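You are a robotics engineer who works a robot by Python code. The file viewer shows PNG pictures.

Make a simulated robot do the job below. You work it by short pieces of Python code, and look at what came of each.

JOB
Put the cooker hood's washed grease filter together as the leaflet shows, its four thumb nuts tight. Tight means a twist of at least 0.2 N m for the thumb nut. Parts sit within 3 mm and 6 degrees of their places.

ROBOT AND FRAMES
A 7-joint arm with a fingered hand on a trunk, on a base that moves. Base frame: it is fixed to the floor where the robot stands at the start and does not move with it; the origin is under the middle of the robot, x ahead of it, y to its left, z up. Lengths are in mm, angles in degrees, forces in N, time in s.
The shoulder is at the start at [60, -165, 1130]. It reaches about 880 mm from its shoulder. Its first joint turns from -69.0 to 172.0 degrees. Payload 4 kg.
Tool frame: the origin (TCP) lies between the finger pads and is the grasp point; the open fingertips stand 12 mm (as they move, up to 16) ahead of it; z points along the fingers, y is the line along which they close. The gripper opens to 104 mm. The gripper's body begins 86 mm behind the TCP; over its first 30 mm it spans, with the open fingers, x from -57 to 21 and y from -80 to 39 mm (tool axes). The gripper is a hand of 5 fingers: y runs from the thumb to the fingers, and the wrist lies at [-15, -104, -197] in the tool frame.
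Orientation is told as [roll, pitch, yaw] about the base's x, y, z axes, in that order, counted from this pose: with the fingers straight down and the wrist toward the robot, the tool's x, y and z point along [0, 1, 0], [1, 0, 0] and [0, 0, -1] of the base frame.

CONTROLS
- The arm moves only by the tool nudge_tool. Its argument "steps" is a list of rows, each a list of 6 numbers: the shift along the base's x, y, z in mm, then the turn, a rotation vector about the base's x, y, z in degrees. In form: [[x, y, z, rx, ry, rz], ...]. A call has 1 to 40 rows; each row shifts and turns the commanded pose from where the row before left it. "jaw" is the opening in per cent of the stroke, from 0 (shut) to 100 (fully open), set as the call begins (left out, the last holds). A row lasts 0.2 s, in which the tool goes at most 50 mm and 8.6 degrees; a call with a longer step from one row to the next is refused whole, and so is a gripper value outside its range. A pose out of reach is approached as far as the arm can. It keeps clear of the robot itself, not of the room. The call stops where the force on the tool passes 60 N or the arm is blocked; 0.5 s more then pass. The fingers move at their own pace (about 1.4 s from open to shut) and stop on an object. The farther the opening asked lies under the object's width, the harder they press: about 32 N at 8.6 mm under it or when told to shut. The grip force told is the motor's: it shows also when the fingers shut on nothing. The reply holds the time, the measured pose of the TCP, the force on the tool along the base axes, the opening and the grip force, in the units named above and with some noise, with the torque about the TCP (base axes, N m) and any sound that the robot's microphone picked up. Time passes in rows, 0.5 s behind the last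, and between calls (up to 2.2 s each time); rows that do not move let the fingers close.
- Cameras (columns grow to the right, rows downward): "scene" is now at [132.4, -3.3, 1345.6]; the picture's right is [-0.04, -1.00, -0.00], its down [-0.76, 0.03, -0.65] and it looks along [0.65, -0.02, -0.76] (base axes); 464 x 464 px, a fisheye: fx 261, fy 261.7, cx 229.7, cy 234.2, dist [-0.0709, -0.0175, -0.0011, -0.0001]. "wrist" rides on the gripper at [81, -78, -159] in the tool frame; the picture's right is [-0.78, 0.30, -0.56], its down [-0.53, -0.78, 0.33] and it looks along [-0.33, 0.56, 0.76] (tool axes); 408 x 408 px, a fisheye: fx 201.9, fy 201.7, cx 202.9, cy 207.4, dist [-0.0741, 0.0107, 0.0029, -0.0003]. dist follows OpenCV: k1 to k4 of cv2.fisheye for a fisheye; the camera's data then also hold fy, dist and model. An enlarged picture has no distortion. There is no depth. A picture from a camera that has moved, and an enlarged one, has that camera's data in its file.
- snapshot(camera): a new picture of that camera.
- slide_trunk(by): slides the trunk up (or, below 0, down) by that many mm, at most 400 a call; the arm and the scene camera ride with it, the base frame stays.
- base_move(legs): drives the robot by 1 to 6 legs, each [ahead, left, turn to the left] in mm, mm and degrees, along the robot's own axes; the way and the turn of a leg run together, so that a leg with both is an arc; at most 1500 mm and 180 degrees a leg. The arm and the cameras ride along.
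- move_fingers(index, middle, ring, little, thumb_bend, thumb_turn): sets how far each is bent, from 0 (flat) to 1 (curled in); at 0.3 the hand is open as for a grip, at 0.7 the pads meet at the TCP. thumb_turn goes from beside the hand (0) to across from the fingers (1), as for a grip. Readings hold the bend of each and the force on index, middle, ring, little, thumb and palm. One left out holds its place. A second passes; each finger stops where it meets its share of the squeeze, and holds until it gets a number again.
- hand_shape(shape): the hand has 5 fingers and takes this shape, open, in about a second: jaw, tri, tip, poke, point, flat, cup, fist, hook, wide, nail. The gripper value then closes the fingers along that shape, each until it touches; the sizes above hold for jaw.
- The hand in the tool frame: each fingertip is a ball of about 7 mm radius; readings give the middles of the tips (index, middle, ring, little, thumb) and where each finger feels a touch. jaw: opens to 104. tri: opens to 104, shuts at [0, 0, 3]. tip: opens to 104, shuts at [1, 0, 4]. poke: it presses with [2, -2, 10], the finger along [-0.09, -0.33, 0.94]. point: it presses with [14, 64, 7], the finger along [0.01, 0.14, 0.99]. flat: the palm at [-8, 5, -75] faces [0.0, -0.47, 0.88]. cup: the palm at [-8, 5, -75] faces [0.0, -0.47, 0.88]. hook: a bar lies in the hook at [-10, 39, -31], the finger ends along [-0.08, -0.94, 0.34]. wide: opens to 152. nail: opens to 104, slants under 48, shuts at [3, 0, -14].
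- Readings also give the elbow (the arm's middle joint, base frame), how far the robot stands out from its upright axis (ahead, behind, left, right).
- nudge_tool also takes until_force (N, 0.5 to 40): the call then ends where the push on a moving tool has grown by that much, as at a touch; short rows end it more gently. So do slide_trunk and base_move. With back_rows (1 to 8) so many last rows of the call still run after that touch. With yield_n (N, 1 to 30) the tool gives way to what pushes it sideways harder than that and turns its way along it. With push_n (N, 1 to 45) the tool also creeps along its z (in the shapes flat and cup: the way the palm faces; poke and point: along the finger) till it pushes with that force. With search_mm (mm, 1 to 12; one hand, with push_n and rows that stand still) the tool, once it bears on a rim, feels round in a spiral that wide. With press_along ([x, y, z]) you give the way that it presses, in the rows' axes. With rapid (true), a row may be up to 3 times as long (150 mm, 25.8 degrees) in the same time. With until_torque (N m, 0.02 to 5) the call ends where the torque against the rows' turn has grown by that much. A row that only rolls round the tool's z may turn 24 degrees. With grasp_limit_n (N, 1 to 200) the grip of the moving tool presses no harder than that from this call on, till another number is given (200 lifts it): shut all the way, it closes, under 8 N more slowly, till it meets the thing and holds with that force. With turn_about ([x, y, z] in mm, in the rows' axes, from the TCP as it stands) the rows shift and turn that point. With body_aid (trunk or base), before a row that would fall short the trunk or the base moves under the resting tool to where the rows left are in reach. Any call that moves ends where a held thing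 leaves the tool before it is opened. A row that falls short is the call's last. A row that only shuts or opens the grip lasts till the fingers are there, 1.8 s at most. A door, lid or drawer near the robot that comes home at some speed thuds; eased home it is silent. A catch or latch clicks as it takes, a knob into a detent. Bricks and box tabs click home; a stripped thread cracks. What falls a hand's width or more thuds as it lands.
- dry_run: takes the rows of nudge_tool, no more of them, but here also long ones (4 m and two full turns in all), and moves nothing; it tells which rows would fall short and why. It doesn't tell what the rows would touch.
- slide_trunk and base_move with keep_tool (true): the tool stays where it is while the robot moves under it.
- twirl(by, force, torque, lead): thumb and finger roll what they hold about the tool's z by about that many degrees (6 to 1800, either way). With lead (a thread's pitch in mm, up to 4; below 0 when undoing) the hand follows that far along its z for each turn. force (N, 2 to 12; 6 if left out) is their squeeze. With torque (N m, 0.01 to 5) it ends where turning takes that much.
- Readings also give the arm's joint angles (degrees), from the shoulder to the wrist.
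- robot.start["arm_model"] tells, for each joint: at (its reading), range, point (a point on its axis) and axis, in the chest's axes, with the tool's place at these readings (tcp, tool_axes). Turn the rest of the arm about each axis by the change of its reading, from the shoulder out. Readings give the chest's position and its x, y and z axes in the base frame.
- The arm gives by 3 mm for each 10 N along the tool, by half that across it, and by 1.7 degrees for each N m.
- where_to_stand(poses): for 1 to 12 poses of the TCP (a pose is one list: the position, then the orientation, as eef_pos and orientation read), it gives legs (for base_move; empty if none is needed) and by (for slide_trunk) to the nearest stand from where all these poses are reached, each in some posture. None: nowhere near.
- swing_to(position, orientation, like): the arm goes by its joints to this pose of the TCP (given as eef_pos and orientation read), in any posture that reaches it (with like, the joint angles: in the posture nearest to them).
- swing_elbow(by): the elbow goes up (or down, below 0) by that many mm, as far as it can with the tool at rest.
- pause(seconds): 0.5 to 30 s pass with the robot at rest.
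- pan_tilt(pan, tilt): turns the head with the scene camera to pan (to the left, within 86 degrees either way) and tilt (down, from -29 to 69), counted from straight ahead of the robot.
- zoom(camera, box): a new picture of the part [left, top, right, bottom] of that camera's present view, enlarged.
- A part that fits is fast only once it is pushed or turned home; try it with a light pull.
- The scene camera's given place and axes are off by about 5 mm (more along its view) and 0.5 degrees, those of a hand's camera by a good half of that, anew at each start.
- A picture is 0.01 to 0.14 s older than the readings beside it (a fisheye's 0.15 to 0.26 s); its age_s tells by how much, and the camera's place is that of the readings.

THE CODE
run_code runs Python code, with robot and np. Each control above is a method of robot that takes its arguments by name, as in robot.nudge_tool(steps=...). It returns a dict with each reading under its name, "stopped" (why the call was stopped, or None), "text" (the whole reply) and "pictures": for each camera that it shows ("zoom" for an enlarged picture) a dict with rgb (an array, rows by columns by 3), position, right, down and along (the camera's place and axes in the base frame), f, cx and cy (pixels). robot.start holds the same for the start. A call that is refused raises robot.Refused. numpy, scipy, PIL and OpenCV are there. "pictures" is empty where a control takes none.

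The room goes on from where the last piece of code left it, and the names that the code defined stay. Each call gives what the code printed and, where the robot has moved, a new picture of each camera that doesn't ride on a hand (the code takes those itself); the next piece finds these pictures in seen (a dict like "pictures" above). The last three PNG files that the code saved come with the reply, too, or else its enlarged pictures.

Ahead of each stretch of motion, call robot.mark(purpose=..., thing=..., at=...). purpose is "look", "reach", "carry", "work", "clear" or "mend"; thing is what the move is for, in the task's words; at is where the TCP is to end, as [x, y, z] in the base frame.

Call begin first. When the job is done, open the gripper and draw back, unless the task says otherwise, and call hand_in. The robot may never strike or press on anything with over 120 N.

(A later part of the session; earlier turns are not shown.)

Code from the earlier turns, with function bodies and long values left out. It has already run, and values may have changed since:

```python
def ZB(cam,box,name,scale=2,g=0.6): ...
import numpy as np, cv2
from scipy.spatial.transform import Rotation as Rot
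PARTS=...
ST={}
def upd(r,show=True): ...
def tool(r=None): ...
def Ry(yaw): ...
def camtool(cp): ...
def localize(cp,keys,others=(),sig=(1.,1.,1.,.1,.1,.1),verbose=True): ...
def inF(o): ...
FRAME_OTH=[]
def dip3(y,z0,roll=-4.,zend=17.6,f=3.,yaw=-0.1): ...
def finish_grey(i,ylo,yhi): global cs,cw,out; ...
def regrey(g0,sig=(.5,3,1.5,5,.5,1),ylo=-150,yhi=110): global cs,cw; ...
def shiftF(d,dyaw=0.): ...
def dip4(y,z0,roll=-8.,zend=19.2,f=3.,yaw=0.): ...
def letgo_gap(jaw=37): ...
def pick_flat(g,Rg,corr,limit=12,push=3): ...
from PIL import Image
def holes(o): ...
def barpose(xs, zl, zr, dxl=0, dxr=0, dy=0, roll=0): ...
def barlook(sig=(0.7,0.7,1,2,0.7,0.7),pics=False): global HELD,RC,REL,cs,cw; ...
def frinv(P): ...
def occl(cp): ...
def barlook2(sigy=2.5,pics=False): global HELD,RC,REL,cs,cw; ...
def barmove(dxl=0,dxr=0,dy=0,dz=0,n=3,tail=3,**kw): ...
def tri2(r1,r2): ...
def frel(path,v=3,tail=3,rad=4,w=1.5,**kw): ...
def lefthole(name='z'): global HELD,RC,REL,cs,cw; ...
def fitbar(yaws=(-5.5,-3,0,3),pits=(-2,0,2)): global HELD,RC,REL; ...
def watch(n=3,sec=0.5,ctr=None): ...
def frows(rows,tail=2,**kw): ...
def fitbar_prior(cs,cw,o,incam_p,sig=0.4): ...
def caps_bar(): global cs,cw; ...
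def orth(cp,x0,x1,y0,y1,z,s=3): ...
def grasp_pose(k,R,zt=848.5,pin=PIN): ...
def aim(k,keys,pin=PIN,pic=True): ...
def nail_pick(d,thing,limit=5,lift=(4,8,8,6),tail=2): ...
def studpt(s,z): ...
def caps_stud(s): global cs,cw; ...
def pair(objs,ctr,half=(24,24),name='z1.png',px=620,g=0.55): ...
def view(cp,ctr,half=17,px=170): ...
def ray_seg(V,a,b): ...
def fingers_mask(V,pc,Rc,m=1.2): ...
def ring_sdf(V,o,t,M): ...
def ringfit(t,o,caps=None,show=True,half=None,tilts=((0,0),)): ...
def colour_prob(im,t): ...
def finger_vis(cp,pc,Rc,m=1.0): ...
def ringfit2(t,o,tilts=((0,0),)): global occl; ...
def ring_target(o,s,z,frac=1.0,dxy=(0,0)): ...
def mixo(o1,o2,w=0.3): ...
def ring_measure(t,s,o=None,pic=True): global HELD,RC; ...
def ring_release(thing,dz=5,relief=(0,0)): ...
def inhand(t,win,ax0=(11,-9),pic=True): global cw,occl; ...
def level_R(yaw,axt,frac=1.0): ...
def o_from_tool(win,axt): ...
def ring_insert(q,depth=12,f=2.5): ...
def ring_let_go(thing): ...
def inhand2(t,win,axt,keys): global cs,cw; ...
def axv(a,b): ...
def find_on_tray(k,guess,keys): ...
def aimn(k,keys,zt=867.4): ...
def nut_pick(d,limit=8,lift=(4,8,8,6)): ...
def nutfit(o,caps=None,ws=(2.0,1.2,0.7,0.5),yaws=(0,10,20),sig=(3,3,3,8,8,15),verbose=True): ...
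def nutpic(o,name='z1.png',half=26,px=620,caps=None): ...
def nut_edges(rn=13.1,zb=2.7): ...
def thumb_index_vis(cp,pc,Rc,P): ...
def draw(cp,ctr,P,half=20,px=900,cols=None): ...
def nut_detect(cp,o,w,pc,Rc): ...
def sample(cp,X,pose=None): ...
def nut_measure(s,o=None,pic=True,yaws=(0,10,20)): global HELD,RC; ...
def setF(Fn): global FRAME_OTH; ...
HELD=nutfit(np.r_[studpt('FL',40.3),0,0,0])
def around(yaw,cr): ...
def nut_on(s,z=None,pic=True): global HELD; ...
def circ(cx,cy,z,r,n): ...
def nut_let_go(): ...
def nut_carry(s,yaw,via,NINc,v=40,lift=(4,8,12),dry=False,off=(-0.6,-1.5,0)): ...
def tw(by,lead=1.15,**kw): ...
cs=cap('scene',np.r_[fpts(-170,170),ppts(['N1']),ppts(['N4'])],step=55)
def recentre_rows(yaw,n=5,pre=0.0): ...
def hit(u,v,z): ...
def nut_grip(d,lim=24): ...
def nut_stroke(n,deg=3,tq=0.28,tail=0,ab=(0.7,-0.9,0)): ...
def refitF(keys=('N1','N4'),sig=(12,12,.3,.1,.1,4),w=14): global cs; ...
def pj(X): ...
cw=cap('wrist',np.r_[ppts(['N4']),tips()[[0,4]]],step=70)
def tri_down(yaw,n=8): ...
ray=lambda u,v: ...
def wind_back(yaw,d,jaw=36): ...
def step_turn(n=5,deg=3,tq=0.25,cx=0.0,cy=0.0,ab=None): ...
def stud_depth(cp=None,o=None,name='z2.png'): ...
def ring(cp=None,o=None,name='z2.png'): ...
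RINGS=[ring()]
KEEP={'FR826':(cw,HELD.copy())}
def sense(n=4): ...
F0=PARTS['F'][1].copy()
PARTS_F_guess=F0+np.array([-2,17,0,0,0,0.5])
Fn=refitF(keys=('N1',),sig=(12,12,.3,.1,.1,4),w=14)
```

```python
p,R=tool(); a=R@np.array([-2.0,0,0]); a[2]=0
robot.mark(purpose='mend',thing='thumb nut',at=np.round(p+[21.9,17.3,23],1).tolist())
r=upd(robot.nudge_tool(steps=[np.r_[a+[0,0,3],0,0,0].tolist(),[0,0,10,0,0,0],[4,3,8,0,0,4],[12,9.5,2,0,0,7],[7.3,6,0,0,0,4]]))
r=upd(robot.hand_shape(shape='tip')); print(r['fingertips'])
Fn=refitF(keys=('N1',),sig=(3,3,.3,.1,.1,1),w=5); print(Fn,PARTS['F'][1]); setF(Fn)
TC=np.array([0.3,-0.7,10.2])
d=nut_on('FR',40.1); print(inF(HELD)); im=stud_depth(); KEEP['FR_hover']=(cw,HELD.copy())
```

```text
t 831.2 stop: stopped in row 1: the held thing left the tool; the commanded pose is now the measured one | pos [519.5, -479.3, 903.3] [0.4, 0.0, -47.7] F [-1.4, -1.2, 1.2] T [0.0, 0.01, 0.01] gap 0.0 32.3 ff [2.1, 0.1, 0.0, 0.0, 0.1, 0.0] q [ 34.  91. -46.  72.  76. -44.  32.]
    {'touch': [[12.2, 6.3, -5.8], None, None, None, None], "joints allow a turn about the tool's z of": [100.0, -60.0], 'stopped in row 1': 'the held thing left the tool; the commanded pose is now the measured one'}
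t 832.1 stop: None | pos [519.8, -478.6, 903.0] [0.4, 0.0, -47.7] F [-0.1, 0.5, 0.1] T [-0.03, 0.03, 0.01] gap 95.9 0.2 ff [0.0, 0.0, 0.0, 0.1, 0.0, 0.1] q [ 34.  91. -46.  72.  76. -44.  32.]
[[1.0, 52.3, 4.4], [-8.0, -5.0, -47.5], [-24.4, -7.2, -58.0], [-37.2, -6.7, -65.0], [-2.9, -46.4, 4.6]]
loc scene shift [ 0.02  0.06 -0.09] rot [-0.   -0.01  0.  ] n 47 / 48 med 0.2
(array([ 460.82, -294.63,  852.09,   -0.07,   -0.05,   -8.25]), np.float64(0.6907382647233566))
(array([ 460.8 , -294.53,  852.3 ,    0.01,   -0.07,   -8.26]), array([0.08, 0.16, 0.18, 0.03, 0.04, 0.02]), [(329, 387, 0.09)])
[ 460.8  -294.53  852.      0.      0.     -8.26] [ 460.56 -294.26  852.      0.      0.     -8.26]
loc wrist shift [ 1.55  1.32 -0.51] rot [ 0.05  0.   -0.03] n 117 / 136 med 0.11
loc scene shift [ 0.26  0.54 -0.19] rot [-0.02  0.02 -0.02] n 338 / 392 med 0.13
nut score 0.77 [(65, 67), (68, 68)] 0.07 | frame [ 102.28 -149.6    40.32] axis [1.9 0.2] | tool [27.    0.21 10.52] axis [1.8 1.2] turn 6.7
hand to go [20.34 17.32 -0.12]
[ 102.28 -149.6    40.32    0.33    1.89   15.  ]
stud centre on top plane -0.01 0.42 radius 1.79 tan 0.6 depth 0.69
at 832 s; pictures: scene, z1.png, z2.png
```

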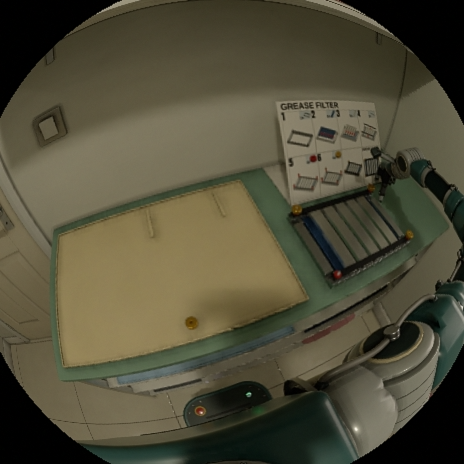

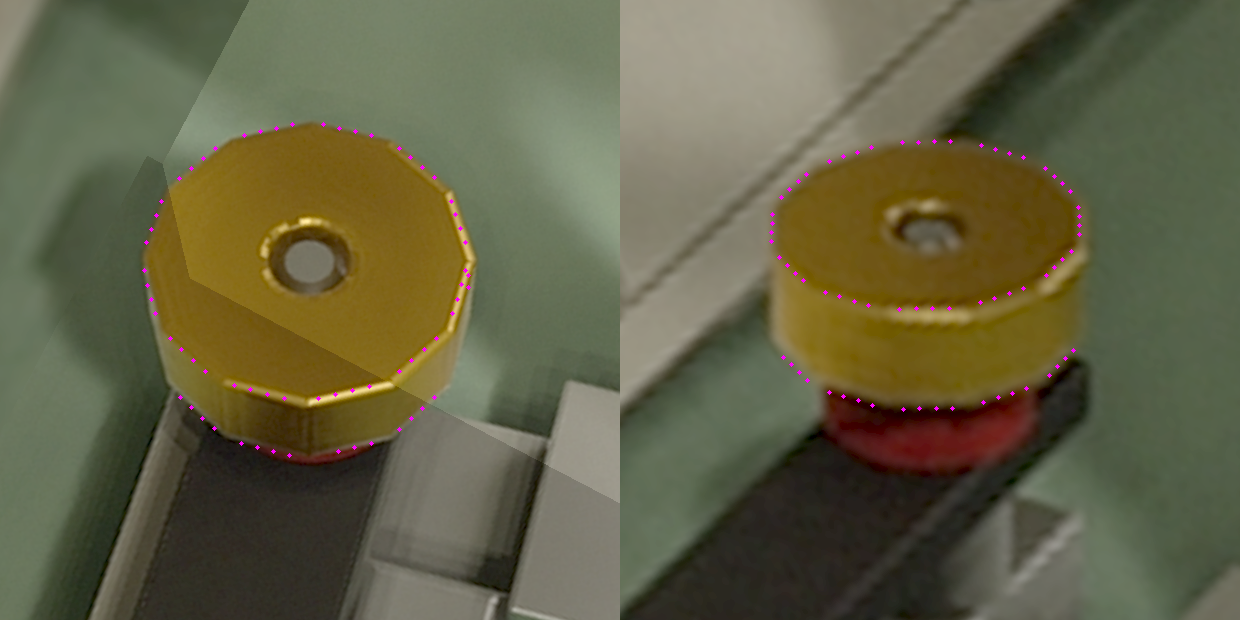

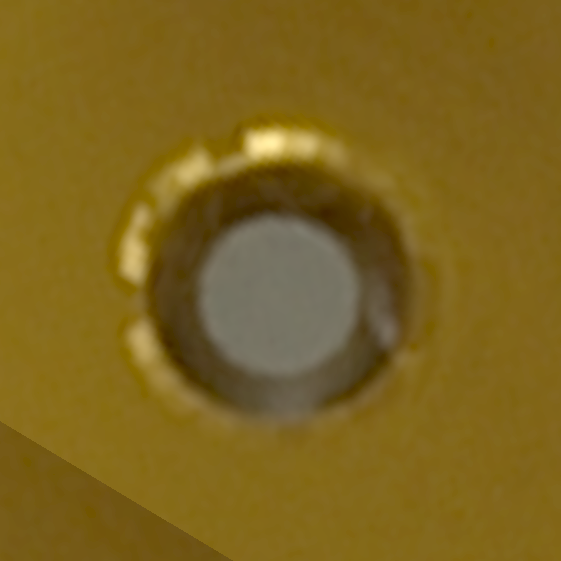

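```python
pc,Rc=camtool(cw); p,R=tool(); Rn=Ry(-38.3); g=HELD[:3]-Rn@TC+(p-pc); dp=g-p
rv=Rot.from_matrix(Ry(-34)@R.T).as_rotvec(degrees=True)
rows=[np.r_[dp*a,rv*b].tolist() for a,b in((.2,.3),(.35,.4),(.3,.3))]+[np.r_[dp*.15,0,0,-2].tolist(),[0,0,0,0,0,-2.3]]+[[0]*6]*2
robot.mark(purpose='mend',thing='thumb nut',at=np.round(g,1).tolist())
r=upd(robot.nudge_tool(steps=rows,jaw=35)); print(r['fingertips'],r.get('touch'))
d=nut_on('FR',40.2); print(inF(HELD))
```

```text
t 834.7 stop: None | pos [539.1, -461.2, 903.4] [0.0, 0.0, -38.3] F [0.5, -0.2, -0.2] T [0.01, -0.02, -0.01] gap 36.9 0.0 ff [0.0, 0.1, 0.0, 0.0, 0.1, 0.0] q [ 35.  89. -45.  72.  80. -44.  20.]
    {'mean force': [-0.1, -0.08, -0.11], "joints allow a turn about the tool's z of": [110.0, -60.0]}
[[0.5, 25.9, 4.0], [-9.3, -4.2, -47.2], [-24.8, -7.3, -55.5], [-36.1, -7.6, -62.0], [0.5, -27.0, 3.2]] None
loc wrist shift [ 0.29  1.85 -0.48] rot [ 0.01 -0.02 -0.06] n 113 / 132 med 0.09
loc scene shift [ 0.6   0.27 -0.43] rot [-0.03  0.03 -0.02] n 342 / 390 med 0.11
nut score 0.77 [(67, 70), (51, 52)] 0.07 | frame [ 102.24 -149.82   40.19] axis [2.  0.5] | tool [ 0.69 -0.08 11.62] axis [1.4 1.4] turn 6.2
hand to go [ 0.73 -0.07 -1.42]
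[ 102.24 -149.82   40.19    0.05    2.01   14.47]
at 835 s; pictures: scene, z1.png
```

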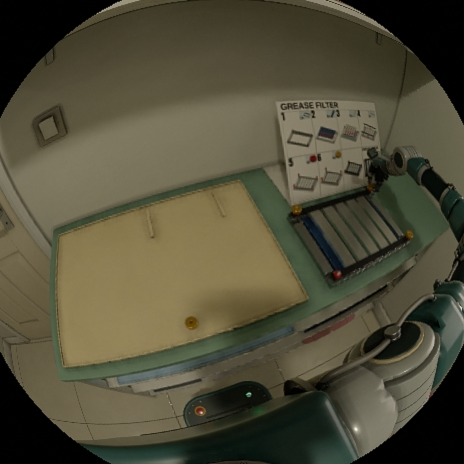

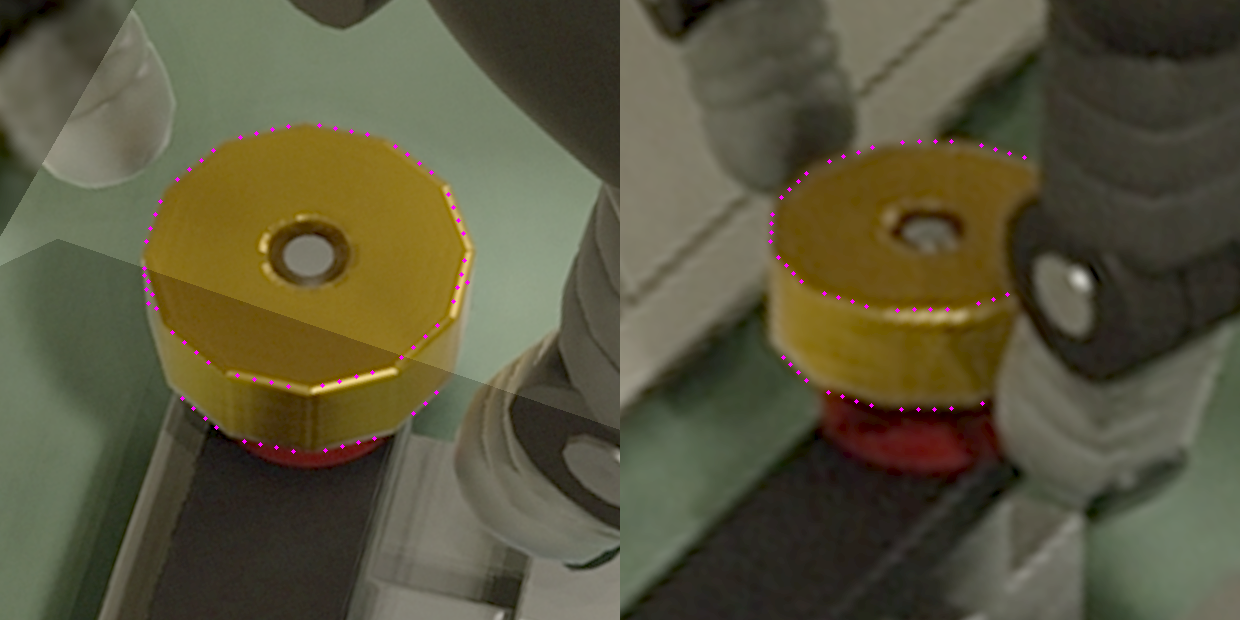

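```python
import io,contextlib
def quiet(f,*a,**k):
    with contextlib.redirect_stdout(io.StringIO()): return f(*a,**k)
def state(s):
    quiet(nut_on,s,40.1,pic=False); pc,Rc=camtool(cw); c=Rc.T@(HELD[:3]-pc); R=tool()[1]
    F=R.T@np.array(ST['contact_force']); T=np.array(ST['fingertips'])
    print('t',ST['t'],'yaw',ST['orientation'][2],'Tz',ST['ft_torque'][2],'Ftool',np.round(F,1),'gap',ST['finger_gap'],'ff',ST['finger forces'][0],ST['finger forces'][4],'tipx',T[0,0],T[4,0],'nut in tool',np.round(c,1),'turn in frame',round(inF(HELD)[5]%30,1),'z',round(inF(HELD)[2],2),ST.get('stopped') or '')
    return c,F
def tighten(s,nmax=7,deg=5,goal=0.27,gain=0.5):
    c,F=state(s); g0=ST['finger_gap']; hi=0; log=[]
    for i in range(nmax):
        R=tool()[1]; e=np.clip((c-TC)*gain,-0.8,0.8); sh=R@e; a=c.copy(); a[2]=0
        r=robot.nudge_tool(steps=[np.r_[sh/2,0,0,-deg/2].tolist()]*2+[[0]*6],turn_about=(R@a).tolist()); upd(r,show=False)
        c,F=state(s); Tz=ST['ft_torque'][2]; log.append(Tz)
        if abs(c[0]-TC[0])>3.5 or ST['finger_gap']<g0-5 or np.hypot(F[0],F[1])>6.5:
            print('creeping: let go'); upd(robot.nudge_tool(steps=[[0]*6],jaw=35)); return 'abort',log
        if Tz>=goal: return 'tight',log
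    return 'more',log
r=nut_grip(np.array([0.5,0,-1.4]),lim=22)
res=tighten('FR',nmax=5); print(res); nutpic(HELD)
```

```text
t 836.0 stop: None | pos [538.1, -463.3, 900.5] [0.0, 0.0, -38.3] F [0.0, -4.8, -0.1] T [-0.03, -0.02, -0.06] gap 20.3 22.0 ff [20.0, 0.0, 0.0, 0.1, 17.4, 0.0] q [ 34.  89. -45.  72.  80. -44.  20.]
    {'mean force': [0.72, -1.43, 0.16], 'touch': [[0.2, 13.4, 4.1], None, None, None, [0.7, -14.7, 2.1]], "joints allow a turn about the tool's z of": [110.0, -60.0]}
[0.1, 16.0, 3.9] [0.9, -18.6, 2.2] [[0.2, 13.4, 4.1], None, None, None, [0.7, -14.7, 2.1]]
t 836.0 yaw -38.3 Tz -0.06 Ftool [-3.8  3.   0.1] gap 20.3 ff 20.0 17.4 tipx 0.1 0.9 nut in tool [ 0.7 -0.4  8.7] turn in frame 14.4 z 40.48 
t 837.1 yaw -43.4 Tz 0.04 Ftool [-4.3  2.1  0.1] gap 18.1 ff 20.0 18.6 tipx 0.4 -1.3 nut in tool [ 2.9 -0.4  8.3] turn in frame 14.7 z 40.6 
t 837.8 yaw -48.2 Tz 0.08 Ftool [-4.4  1.5  0. ] gap 17.8 ff 20.2 19.4 tipx 0.4 -3.3 nut in tool [ 6.2 -5.3  6.2] turn in frame 7.7 z 43.48 
creeping: let go
t 839.8 stop: None | pos [537.8, -462.0, 902.3] [-0.2, -0.3, -48.2] F [-0.6, 0.0, 0.1] T [0.03, 0.0, 0.03] gap 37.7 0.0 ff [0.0, 0.0, 0.0, 0.2, 0.0, 0.0] q [ 35.  88. -45.  75.  69. -48.  37.]
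    {'mean force': [-0.55, -1.3, -0.04], "joints allow a turn about the tool's z of": [100.0, -70.0]}
('abort', [0.04, 0.08])
at 840 s; pictures: scene, z1.png
```

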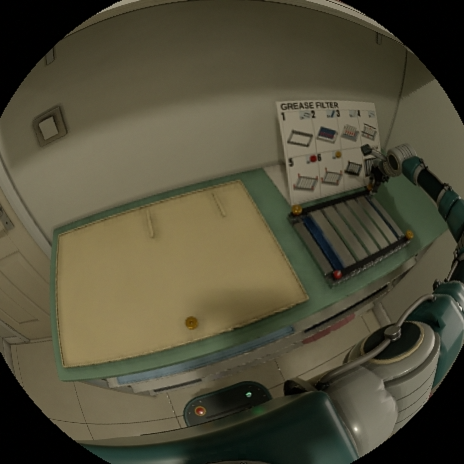

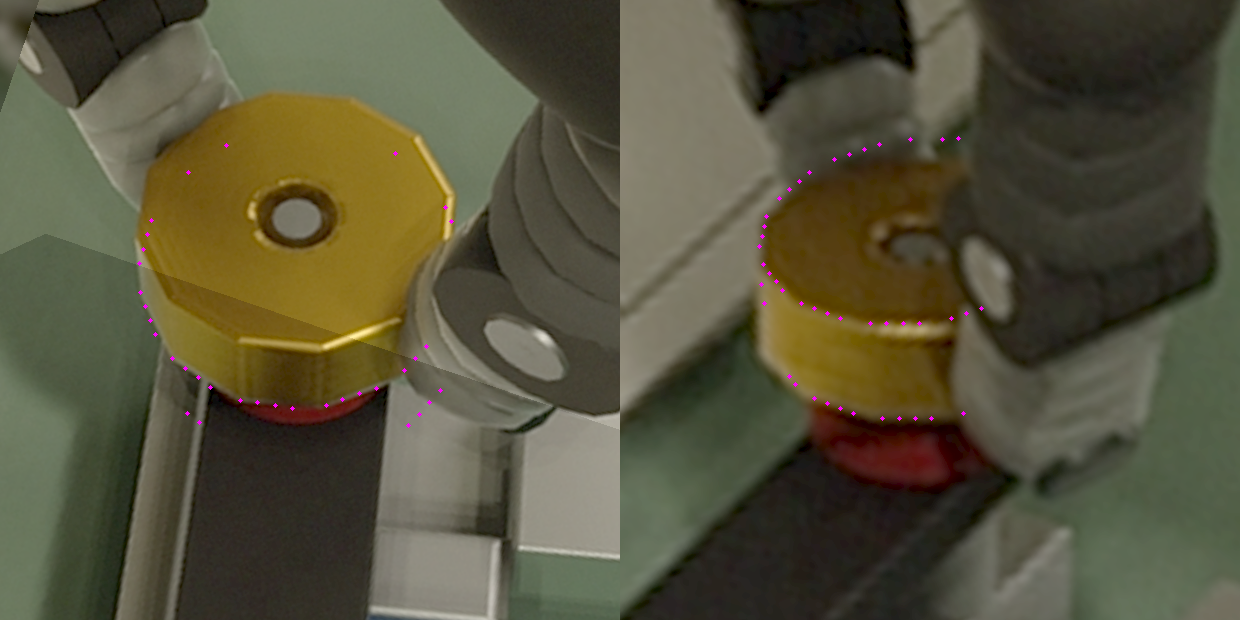

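```python
KEEP['FR_abort']=(cw,cs,HELD.copy())
Fn=refitF(keys=('N1',),sig=(5,5,.3,.1,.1,2),w=8); print(Fn,PARTS['F'][1]); setF(Fn)
d=nut_on('FR',40.1); print(inF(HELD), ST['fingertips'])
# the same for the pictures taken in the last gripped step
cwN,csN=cw,cs
cw,cs,_=KEEP['FR_abort']; cw['dp']=np.zeros_like(cw['dp']); localize(cw,['F'],others=FRAME_OTH,sig=(2,2,2,.1,.1,.1)); localize(cs,['F'],others=FRAME_OTH)
o=nutfit(np.r_[studpt('FR',40.1),0,0,0]); nutpic(o,'z2.png'); print(cw['st']['eef_pos'],cw['st']['touch'],cw['st']['fingertips'])
cw,cs=cwN,csN
```

```text
loc scene shift [ 0.02  0.09 -0.16] rot [-0.01 -0.01  0.  ] n 48 / 48 med 0.17
(array([ 460.78, -294.32,  852.27,   -0.03,   -0.04,   -8.24]), np.float64(0.7163377241011183))
(array([ 460.83, -294.64,  852.03,    0.02,   -0.06,   -8.25]), array([0.08, 0.15, 0.17, 0.03, 0.04, 0.02]), [(348, 392, 0.12)])
[ 460.83 -294.64  852.      0.      0.     -8.25] [ 460.8  -294.53  852.      0.      0.     -8.26]
loc wrist shift [ 1.36  2.4  -0.76] rot [ 0.03 -0.04 -0.05] n 118 / 137 med 0.1
loc scene shift [ 0.71  0.06 -0.67] rot [-0.04  0.04 -0.04] n 352 / 389 med 0.1
nut score 0.79 [(71, 71), (40, 44)] 0.08 | frame [ 102.1  -149.73   40.39] axis [1.4 0.7] | tool [ 1.82 -0.27  8.99] axis [1.2 0.9] turn 5.4
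hand to go [1.42 0.7  1.21]
[ 102.1  -149.73   40.39   -0.36    1.49   13.68] [[1.6, 24.9, 3.4], [-9.1, -3.2, -47.8], [-24.7, -5.7, -57.4], [-37.5, -8.0, -64.8], [-0.1, -27.6, 3.2]]
loc wrist shift [-0.52 -1.44 -0.55] rot [ 0.04 -0.01 -0.08] n 86 / 143 med 0.24
loc scene shift [ 0.4  -0.1  -0.78] rot [-0.03  0.03 -0.06] n 350 / 390 med 0.1
nut score 0.44 [(36, 71), (41, 52)] 0.09 | frame [ 100.49 -147.76   43.05] axis [1.3 3.9] | tool [ 6.88 -4.73  6.58] axis [ 3.6 -1.1] turn 7.0
[538.2, -462.4, 902.1] [[2.1, 12.7, 3.4], None, None, None, [0.3, -13.9, 2.2]] [[0.4, 15.3, 3.8], [-9.5, -2.0, -59.7], [-24.8, -5.7, -65.6], [-37.6, -5.9, -70.5], [-3.3, -18.5, 1.9]]
at 840 s; pictures: z1.png, z2.png
```

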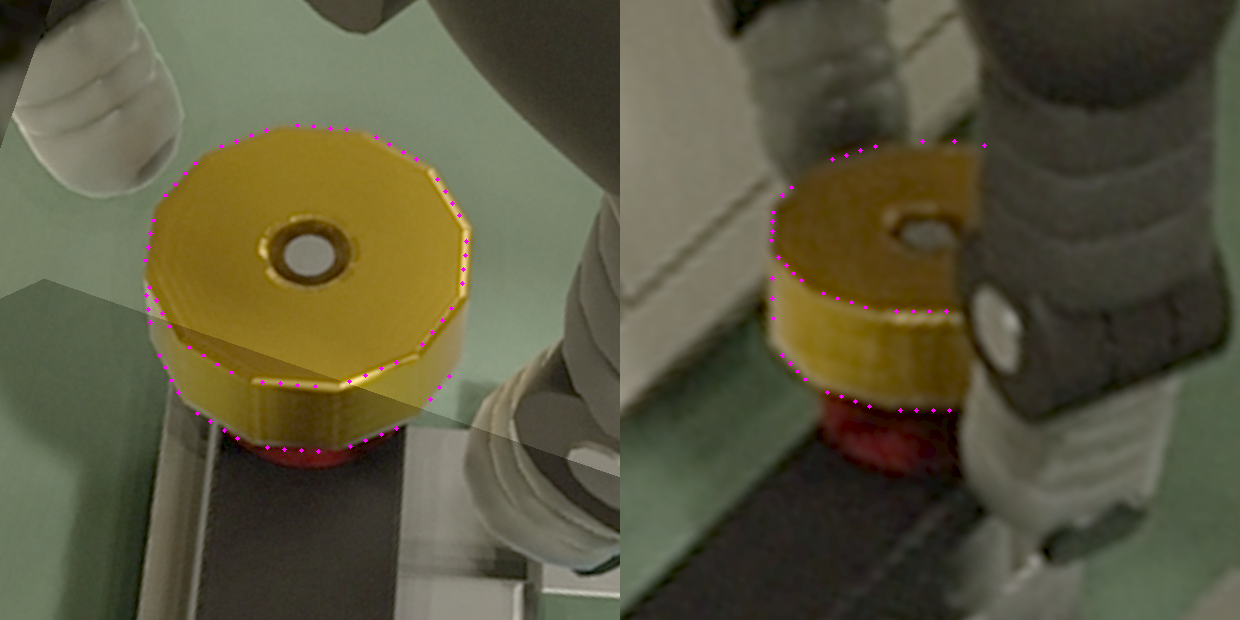

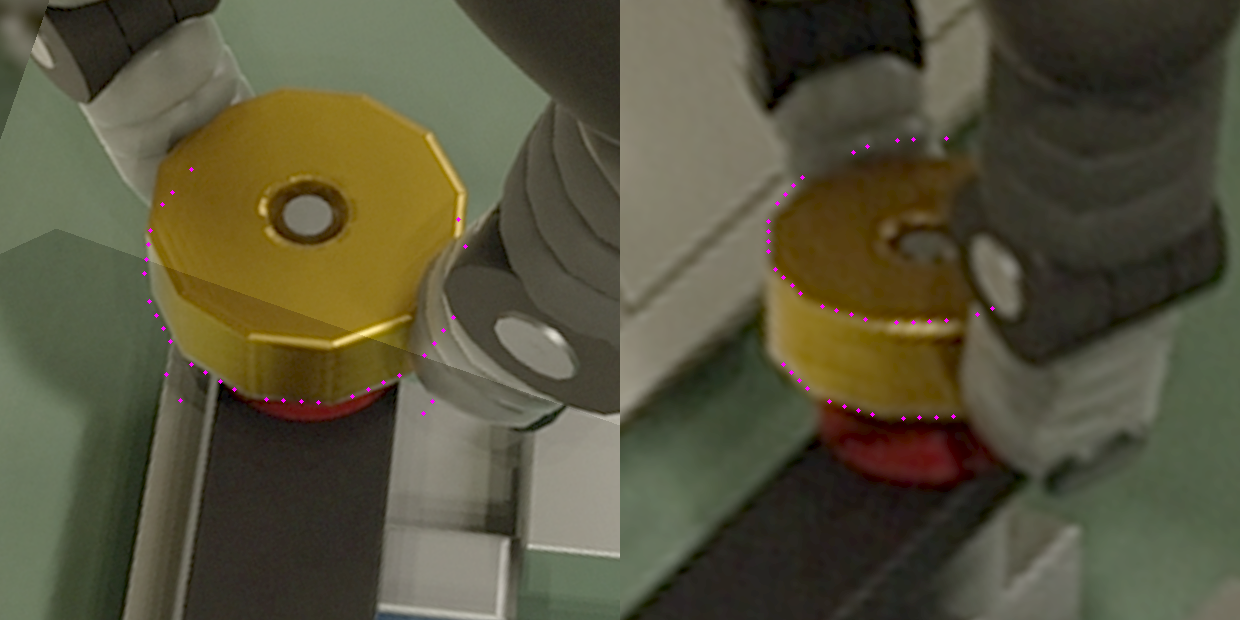

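```python
def feel():
    R=tool()[1]; F=R.T@np.array(ST['contact_force']); T=np.array(ST['fingertips']); tc=[np.array(t) for t in (ST.get('touch') or []) if t is not None]
    print('t',ST['t'],'pos',ST['eef_pos'],'yaw',ST['orientation'][2],'Tz',ST['ft_torque'][2],'Ftool',np.round(F,1),'gap',ST['finger_gap'],'ff',ST['finger forces'][0],ST['finger forces'][4],'tipx',T[0,0],T[4,0],'touch',[t.tolist() for t in tc],ST.get('stopped') or '')
    return F,(np.mean(tc,0) if len(tc)>1 else None)
def tighten(nmax=7,deg=5,goal=0.27,ab=(0,-0.6,0)):
    F,c=feel(); g0=ST['finger_gap']; log=[]
    for i in range(nmax):
        R=tool()[1]; ST['touch']=None
        r=robot.nudge_tool(steps=[[0,0,-0.01,0,0,-deg/2]]*2+[[0]*6],turn_about=(R@np.array(ab,float)).tolist()); upd(r,show=False)
        F,c=feel(); Tz=ST['ft_torque'][2]; log.append(Tz)
        if c is None or abs(c[0])>4.2 or ST['finger_gap']<g0-5.5 or np.hypot(F[0],F[1])>7:
            print('creeping: let go'); upd(robot.nudge_tool(steps=[[0]*6],jaw=35)); return 'abort',log
        if Tz>=goal: return 'tight',log
    return 'more',log
R=tool()[1]; sh=R@np.array([2.4,0.3,0]); sh[2]=0.7
robot.mark(purpose='work',thing='thumb nut',at=np.round(tool()[0]+sh,1).tolist())
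r=upd(robot.nudge_tool(steps=[np.r_[sh,0,0,0].tolist(),[0]*6]))
r=nut_grip(np.zeros(3),lim=22)
res=tighten(nmax=6); print(res)
d=nut_on('FR',40.1); print(inF(HELD))
```

```text
t 840.4 stop: None | pos [541.0, -458.9, 902.4] [-0.3, -0.3, -48.3] F [0.7, -0.4, 0.0] T [-0.04, 0.02, 0.01] gap 37.7 0.1 ff [0.1, 0.0, 0.0, 0.0, 0.0, 0.1] q [ 35.  88. -45.  75.  68. -49.  38.]
    {"joints allow a turn about the tool's z of": [100.0, -70.0]}
t 842.5 stop: None | pos [543.9, -454.6, 904.2] [0.3, -0.1, -48.4] F [3.1, 7.3, 0.1] T [-0.01, 0.02, -0.06] gap 10.5 0.0 ff [0.0, 0.1, 0.0, 0.1, 0.0, 0.0] q [ 35.  88. -45.  75.  69. -49.  38.]
    {'mean force': [0.6, 2.71, 0.14], "joints allow a turn about the tool's z of": [100.0, -70.0]}
[3.5, 0.8, -1.0] [1.9, -5.6, 0.3] None
t 842.5 pos [543.9, -454.6, 904.2] yaw -48.4 Tz -0.06 Ftool [ 7.2 -3.4 -0.1] gap 10.5 ff 0.0 0.0 tipx 3.5 1.9 touch [[2.1, 12.7, 3.4], [0.3, -13.9, 2.2]] 
t 843.4 pos [545.2, -454.2, 903.0] yaw -50.0 Tz -0.05 Ftool [ 5.1 -0.8 -0.2] gap 0.0 ff 0.0 0.1 tipx 3.1 0.8 touch [] stopped in row 3: the held thing left the tool; the commanded pose is now the measured one
creeping: let go
t 845.0 stop: None | pos [546.0, -455.2, 904.4] [0.5, -0.1, -50.0] F [-0.6, -0.4, -0.9] T [0.02, -0.04, -0.04] gap 36.9 0.1 ff [0.0, 0.0, 0.1, 0.0, 0.0, 0.0] q [ 36.  87. -44.  76.  67. -50.  40.]
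    {'mean force': [0.19, 1.2, -0.11], "joints allow a turn about the tool's z of": [100.0, -70.0]}
('abort', [-0.05])
loc wrist shift [ 2.82 -2.57 -1.37] rot [ 0.03 -0.    0.02] n 90 / 127 med 0.31
loc scene shift [-0.65  1.81  0.78] rot [-0.2  -0.07 -0.04] n 242 / 380 med 0.3
nut score 0.37 [(37, 60), (10, 25)] 0.09 | frame [ 100.06 -147.42   41.  ] axis [  7.9 -11.9] | tool [-7.41 -7.47  9.54] axis [-3.1 13.9] turn 21.2
hand to go [-10.27   0.22   0.57]
[ 100.06 -147.42   41.     11.86    8.17   -0.59]
at 845 s; pictures: scene, z1.png
```

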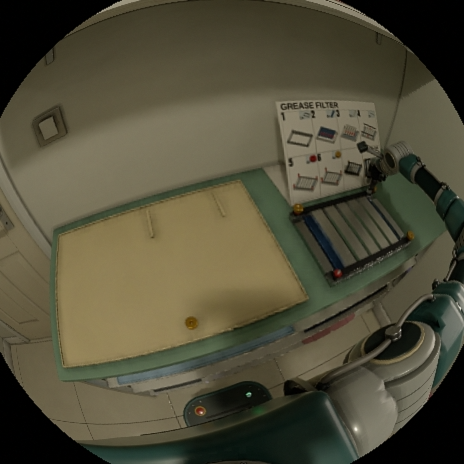

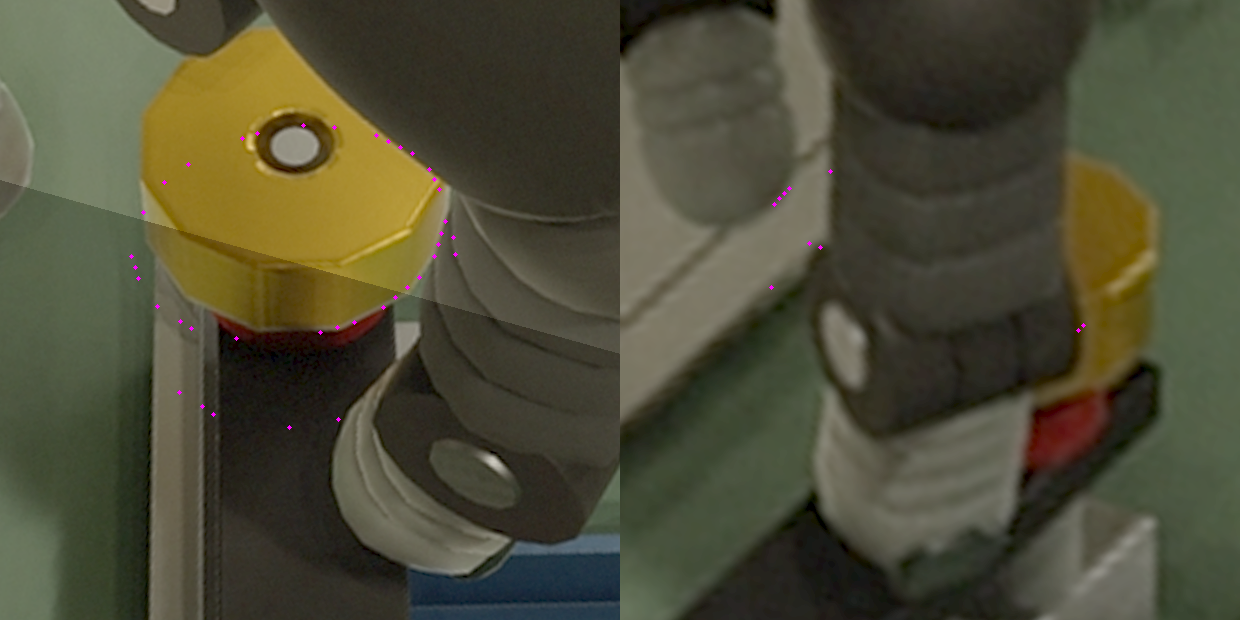

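```python
F0=PARTS['F'][1].copy()
Fn=refitF(keys=('N1',),sig=(10,10,.3,.1,.1,4),w=14); print(Fn,F0); setF(Fn)
Fn=refitF(keys=('N1',),sig=(3,3,.3,.1,.1,1),w=5); print(Fn); setF(Fn)
d=nut_on('FR',40.1); print(inF(HELD), ST['fingertips'])
ZB('scene',[270,160,430,300],'z3.png',2.2,0.7)
```

```text
loc scene shift [-0.04  0.03 -0.11] rot [-0.01 -0.    0.  ] n 48 / 48 med 0.19
(array([ 459.24, -298.51,  851.92,   -0.08,    0.02,   -9.36]), np.float64(0.70932357879323))
(array([ 459.28, -298.6 ,  851.87,   -0.01,   -0.04,   -9.39]), array([0.08, 0.16, 0.18, 0.03, 0.04, 0.02]), [(350, 402, 0.12)])
[ 459.28 -298.6   852.      0.      0.     -9.39] [ 460.83 -294.64  852.      0.      0.     -8.25]
loc scene shift [-0.    0.04 -0.12] rot [-0. -0.  0.] n 48 / 48 med 0.18
(array([ 459.3 , -298.15,  852.25,    0.01,   -0.06,   -9.36]), np.float64(0.7444606496606675))
(array([ 459.21, -298.15,  852.38,    0.03,   -0.09,   -9.4 ]), array([0.08, 0.15, 0.17, 0.03, 0.03, 0.02]), [(351, 397, 0.08)])
[ 459.21 -298.15  852.      0.      0.     -9.4 ]
loc wrist shift [ 0.92  2.59 -0.22] rot [ 0.03 -0.04 -0.08] n 113 / 132 med 0.13
loc scene shift [-0.02  0.48  0.06] rot [-0.02 -0.01 -0.02] n 349 / 382 med 0.11
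nut score 0.63 [(58, 74), (19, 20)] 0.08 | frame [ 102.13 -149.78   40.4 ] axis [1.7 1.5] | tool [-16.75   1.54  11.18] axis [2.8 0.3] turn 5.9
hand to go [-11.59 -12.7   -1.14]
[ 102.13 -149.78   40.4    -1.03    2.05   15.31] [[-0.4, 25.6, 4.1], [-8.8, -4.3, -47.2], [-24.5, -7.8, -55.9], [-36.4, -8.7, -61.1], [0.1, -26.8, 3.3]]
at 845 s; pictures: z1.png, z3.png
```

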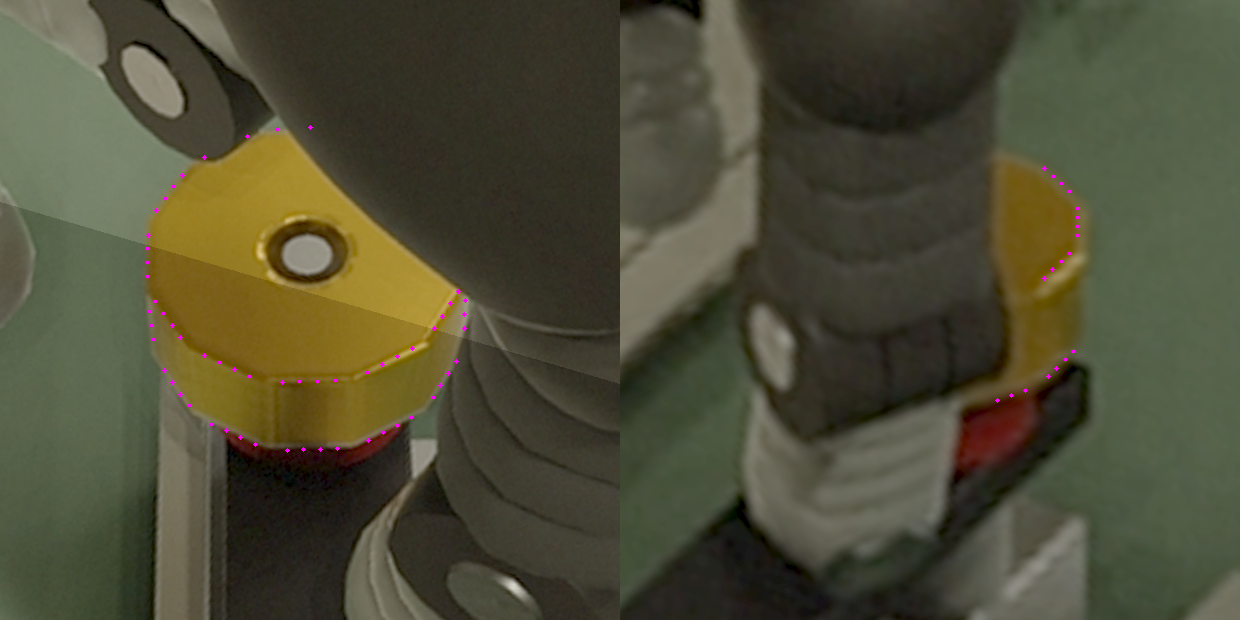

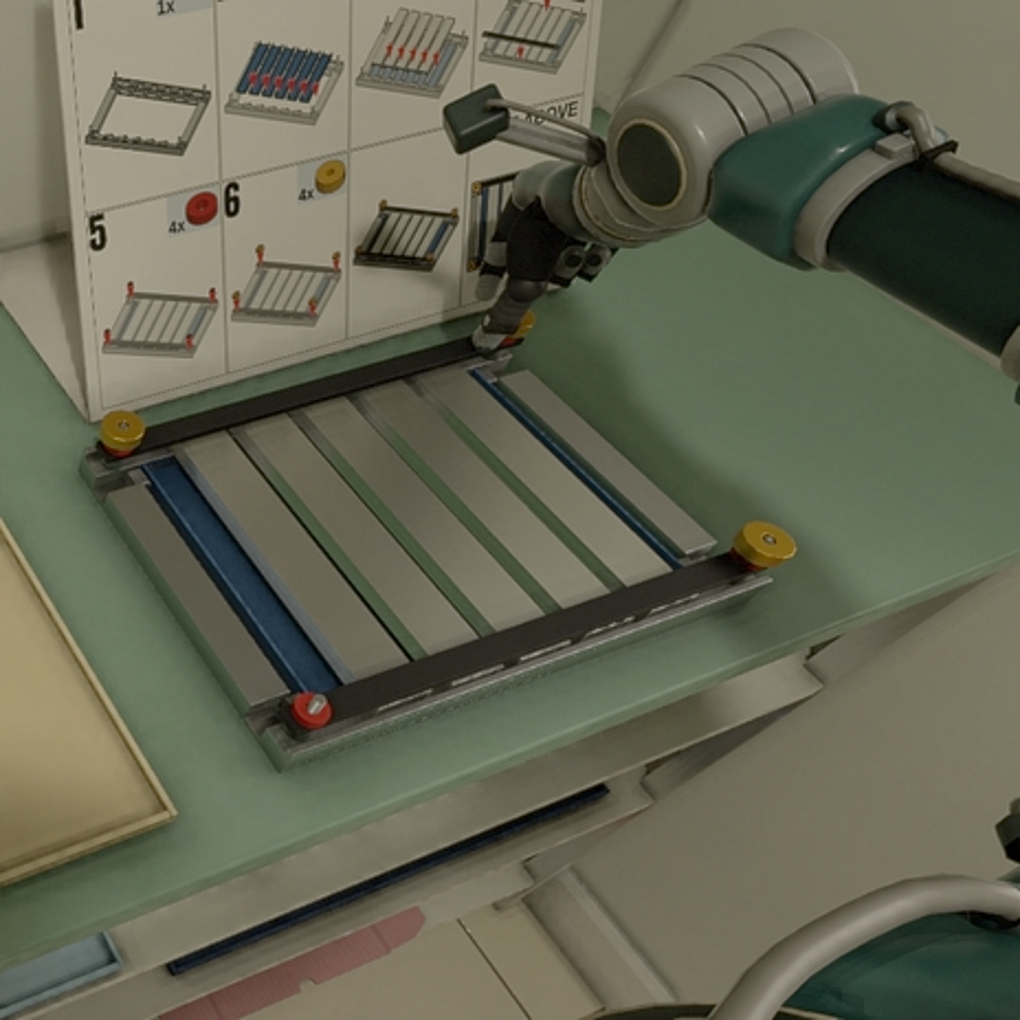

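```python
TC=np.array([0.3,-0.6,10.2])
pc,Rc=camtool(cw); p,R=tool(); Rn=Ry(-8.0); g=HELD[:3]-Rn@TC+(p-pc); dp=g-p
rv=Rot.from_matrix(Rn@R.T).as_rotvec(degrees=True)
rows=[np.r_[dp*a,rv*b].tolist() for a,b in((.25,.06),(.35,.16),(.25,.195),(.15,.195),(0,.195),(0,.195))]+[[0]*6]*3
robot.mark(purpose='mend',thing='thumb nut',at=np.round(g,1).tolist())
r=upd(robot.nudge_tool(steps=rows)); print(r['fingertips'],r.get('touch'))
d=nut_on('FR',40.2); print(inF(HELD))
```

```text
t 847.5 stop: None | pos [535.2, -468.1, 903.9] [-0.1, -0.3, -7.9] F [0.3, 0.0, -0.1] T [0.01, -0.01, -0.02] gap 36.9 0.1 ff [0.1, 0.0, 0.1, 0.0, 0.0, 0.1] q [ 36.  84. -40.  56. 110. -52. -38.]
    {'mean force': [0.07, -0.27, 0.23], "joints allow a turn about the tool's z of": [140.0, -30.0]}
[[-0.4, 25.6, 4.1], [-8.8, -4.3, -47.2], [-24.5, -7.8, -55.9], [-36.4, -8.7, -61.1], [0.1, -26.8, 3.3]] None
loc wrist shift [ 3.05  2.2  -1.87] rot [ 0.03 -0.01  0.02] n 91 / 99 med 0.09
loc scene shift [ 1.1   0.42 -0.95] rot [-0.06  0.07 -0.07] n 338 / 392 med 0.1
nut score 0.77 [(68, 70), (67, 71)] 0.06 | frame [ 102.44 -149.88   40.07] axis [1.5 0.3] | tool [ 2.   -0.74 10.53] axis [0.3 1.7] turn 4.2
hand to go [ 0.1   1.7  -0.33]
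[ 102.44 -149.88   40.07    0.08    1.54   13.56]
at 848 s; pictures: scene, z1.png
```

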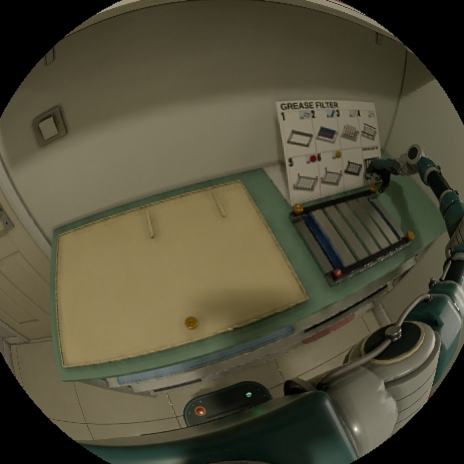

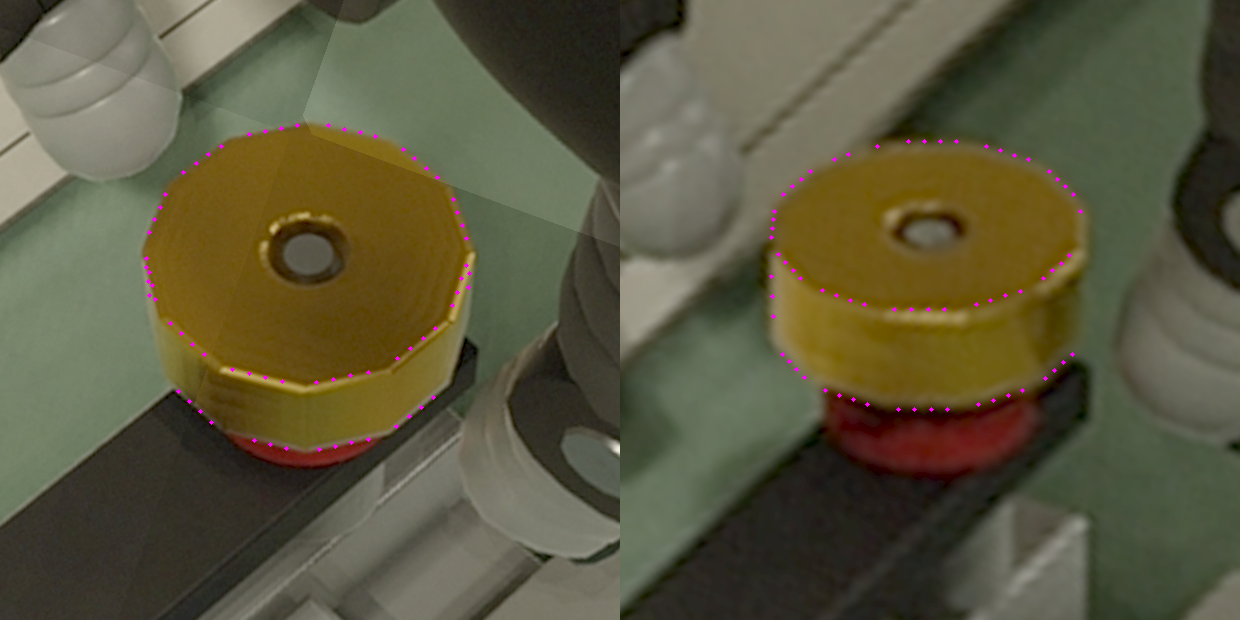

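```python
print(g)
r=upd(robot.nudge_tool(steps=[[0,1.4,-0.2,0,0,-1],[0]*6,[0]*6]))
d=nut_on('FR',40.2); print(inF(HELD))
```

```text
[ 534.82 -467.49  903.26]
t 848.2 stop: None | pos [534.3, -468.0, 904.1] [0.0, -0.3, -9.2] F [-0.5, 0.1, 0.3] T [0.01, -0.01, 0.0] gap 36.9 0.1 ff [0.0, 0.1, 0.0, 0.0, 0.0, 0.0] q [ 35.  84. -40.  57. 110. -52. -36.]
    {'mean force': [0.19, 0.42, -0.08], "joints allow a turn about the tool's z of": [140.0, -30.0]}
loc wrist shift [ 1.98  1.57 -0.31] rot [ 0.03 -0.04 -0.04] n 92 / 101 med 0.08
loc scene shift [ 0.75  0.38 -0.65] rot [-0.05  0.05 -0.05] n 341 / 392 med 0.11
nut score 0.79 [(69, 70), (71, 71)] 0.06 | frame [ 102.37 -149.99   40.14] axis [1.5 0.5] | tool [ 1.62 -0.46 11.61] axis [0.6 1.8] turn 3.9
hand to go [ 0.35  1.28 -1.41]
[ 102.37 -149.99   40.14   -0.14    1.6    13.33]
at 848 s; pictures: scene, z1.png
```

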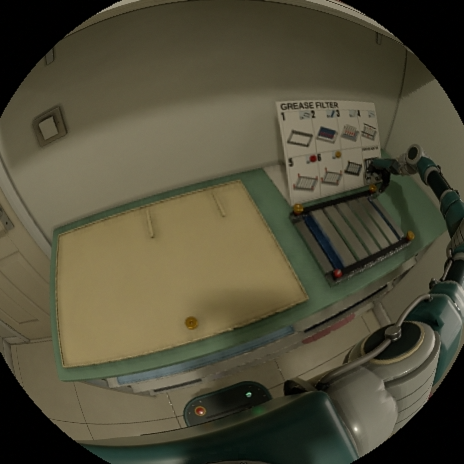

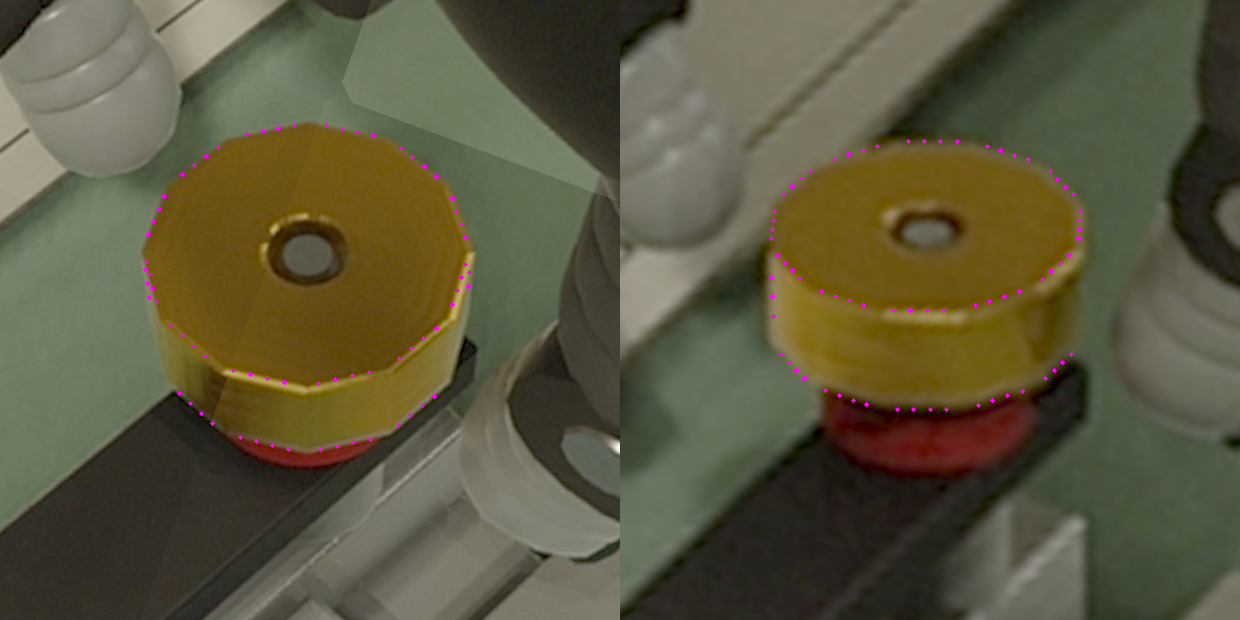

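```python
def brisk(n=4,deg=7.5,goal=0.25,jaw=16,pre=(0,0,0),ab=(0.3,-0.6,0),release=True):
    robot.mark(purpose='work',thing='thumb nut',at=np.round(tool()[0]+pre,1).tolist())
    ST['touch']=None
    r=robot.nudge_tool(steps=[np.r_[np.array(pre)/3,0,0,-0.3].tolist()]*3+[[0]*6],jaw=jaw,grasp_limit_n=32); upd(r,show=False); F,c=feel()
    ok=c is not None and abs(c[0])<3.5 and ST['finger_gap']>12
    if ok:
        R=tool()[1]; ST['touch']=None; T0=ST['ft_torque'][2]
        r=robot.nudge_tool(steps=[[0,0,-deg*1.25/360,0,0,-deg]]*n,turn_about=(R@np.array(ab,float)).tolist(),until_torque=float(np.clip(goal-T0,0.1,0.34))); upd(r,show=False); feel()
    out=dict(ST)
    if release or not ok:
        r=robot.nudge_tool(steps=[[0]*6],jaw=35); upd(r,show=False); ST['touch']=None; feel()
    return out
o_=brisk(pre=(0,0.6,-0.9))
d=nut_on('FR',40.1); print(inF(HELD))
```

```text
t 849.5 pos [534.2, -466.1, 902.6] yaw -9.8 Tz -0.04 Ftool [-1.1  0.5 -1. ] gap 19.8 ff 16.5 15.7 tipx 0.2 0.4 touch [[0.3, 11.9, 3.5], [-0.1, -12.5, 2.6]] 
t 850.8 pos [535.5, -464.9, 901.5] yaw -39.4 Tz 0.18 Ftool [3.2 1.8 0.4] gap 19.9 ff 19.8 16.8 tipx 0.1 -5.1 touch [[-1.6, 11.9, 3.9], [-4.2, -13.2, 1.2]] 
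t 852.3 pos [532.8, -467.9, 902.8] yaw -39.7 Tz -0.01 Ftool [-0.6 -0.6  1.1] gap 35.8 ff 0.1 0.0 tipx 0.1 -0.3 touch [] 
loc wrist shift [ 1.41  1.6  -0.44] rot [ 0.08 -0.04 -0.13] n 116 / 135 med 0.08
loc scene shift [ 0.6   0.28 -0.39] rot [-0.04  0.03 -0.04] n 347 / 391 med 0.09
nut score 0.76 [(71, 71), (54, 55)] 0.09 | frame [ 102.21 -149.68   40.31] axis [1.9 0.4] | tool [2.13 0.12 9.5 ] axis [1.  1.6] turn 27.5
hand to go [1.72 0.95 0.69]
[ 102.21 -149.68   40.31    0.85    1.73   36.91]
at 852 s; pictures: scene, z1.png
```

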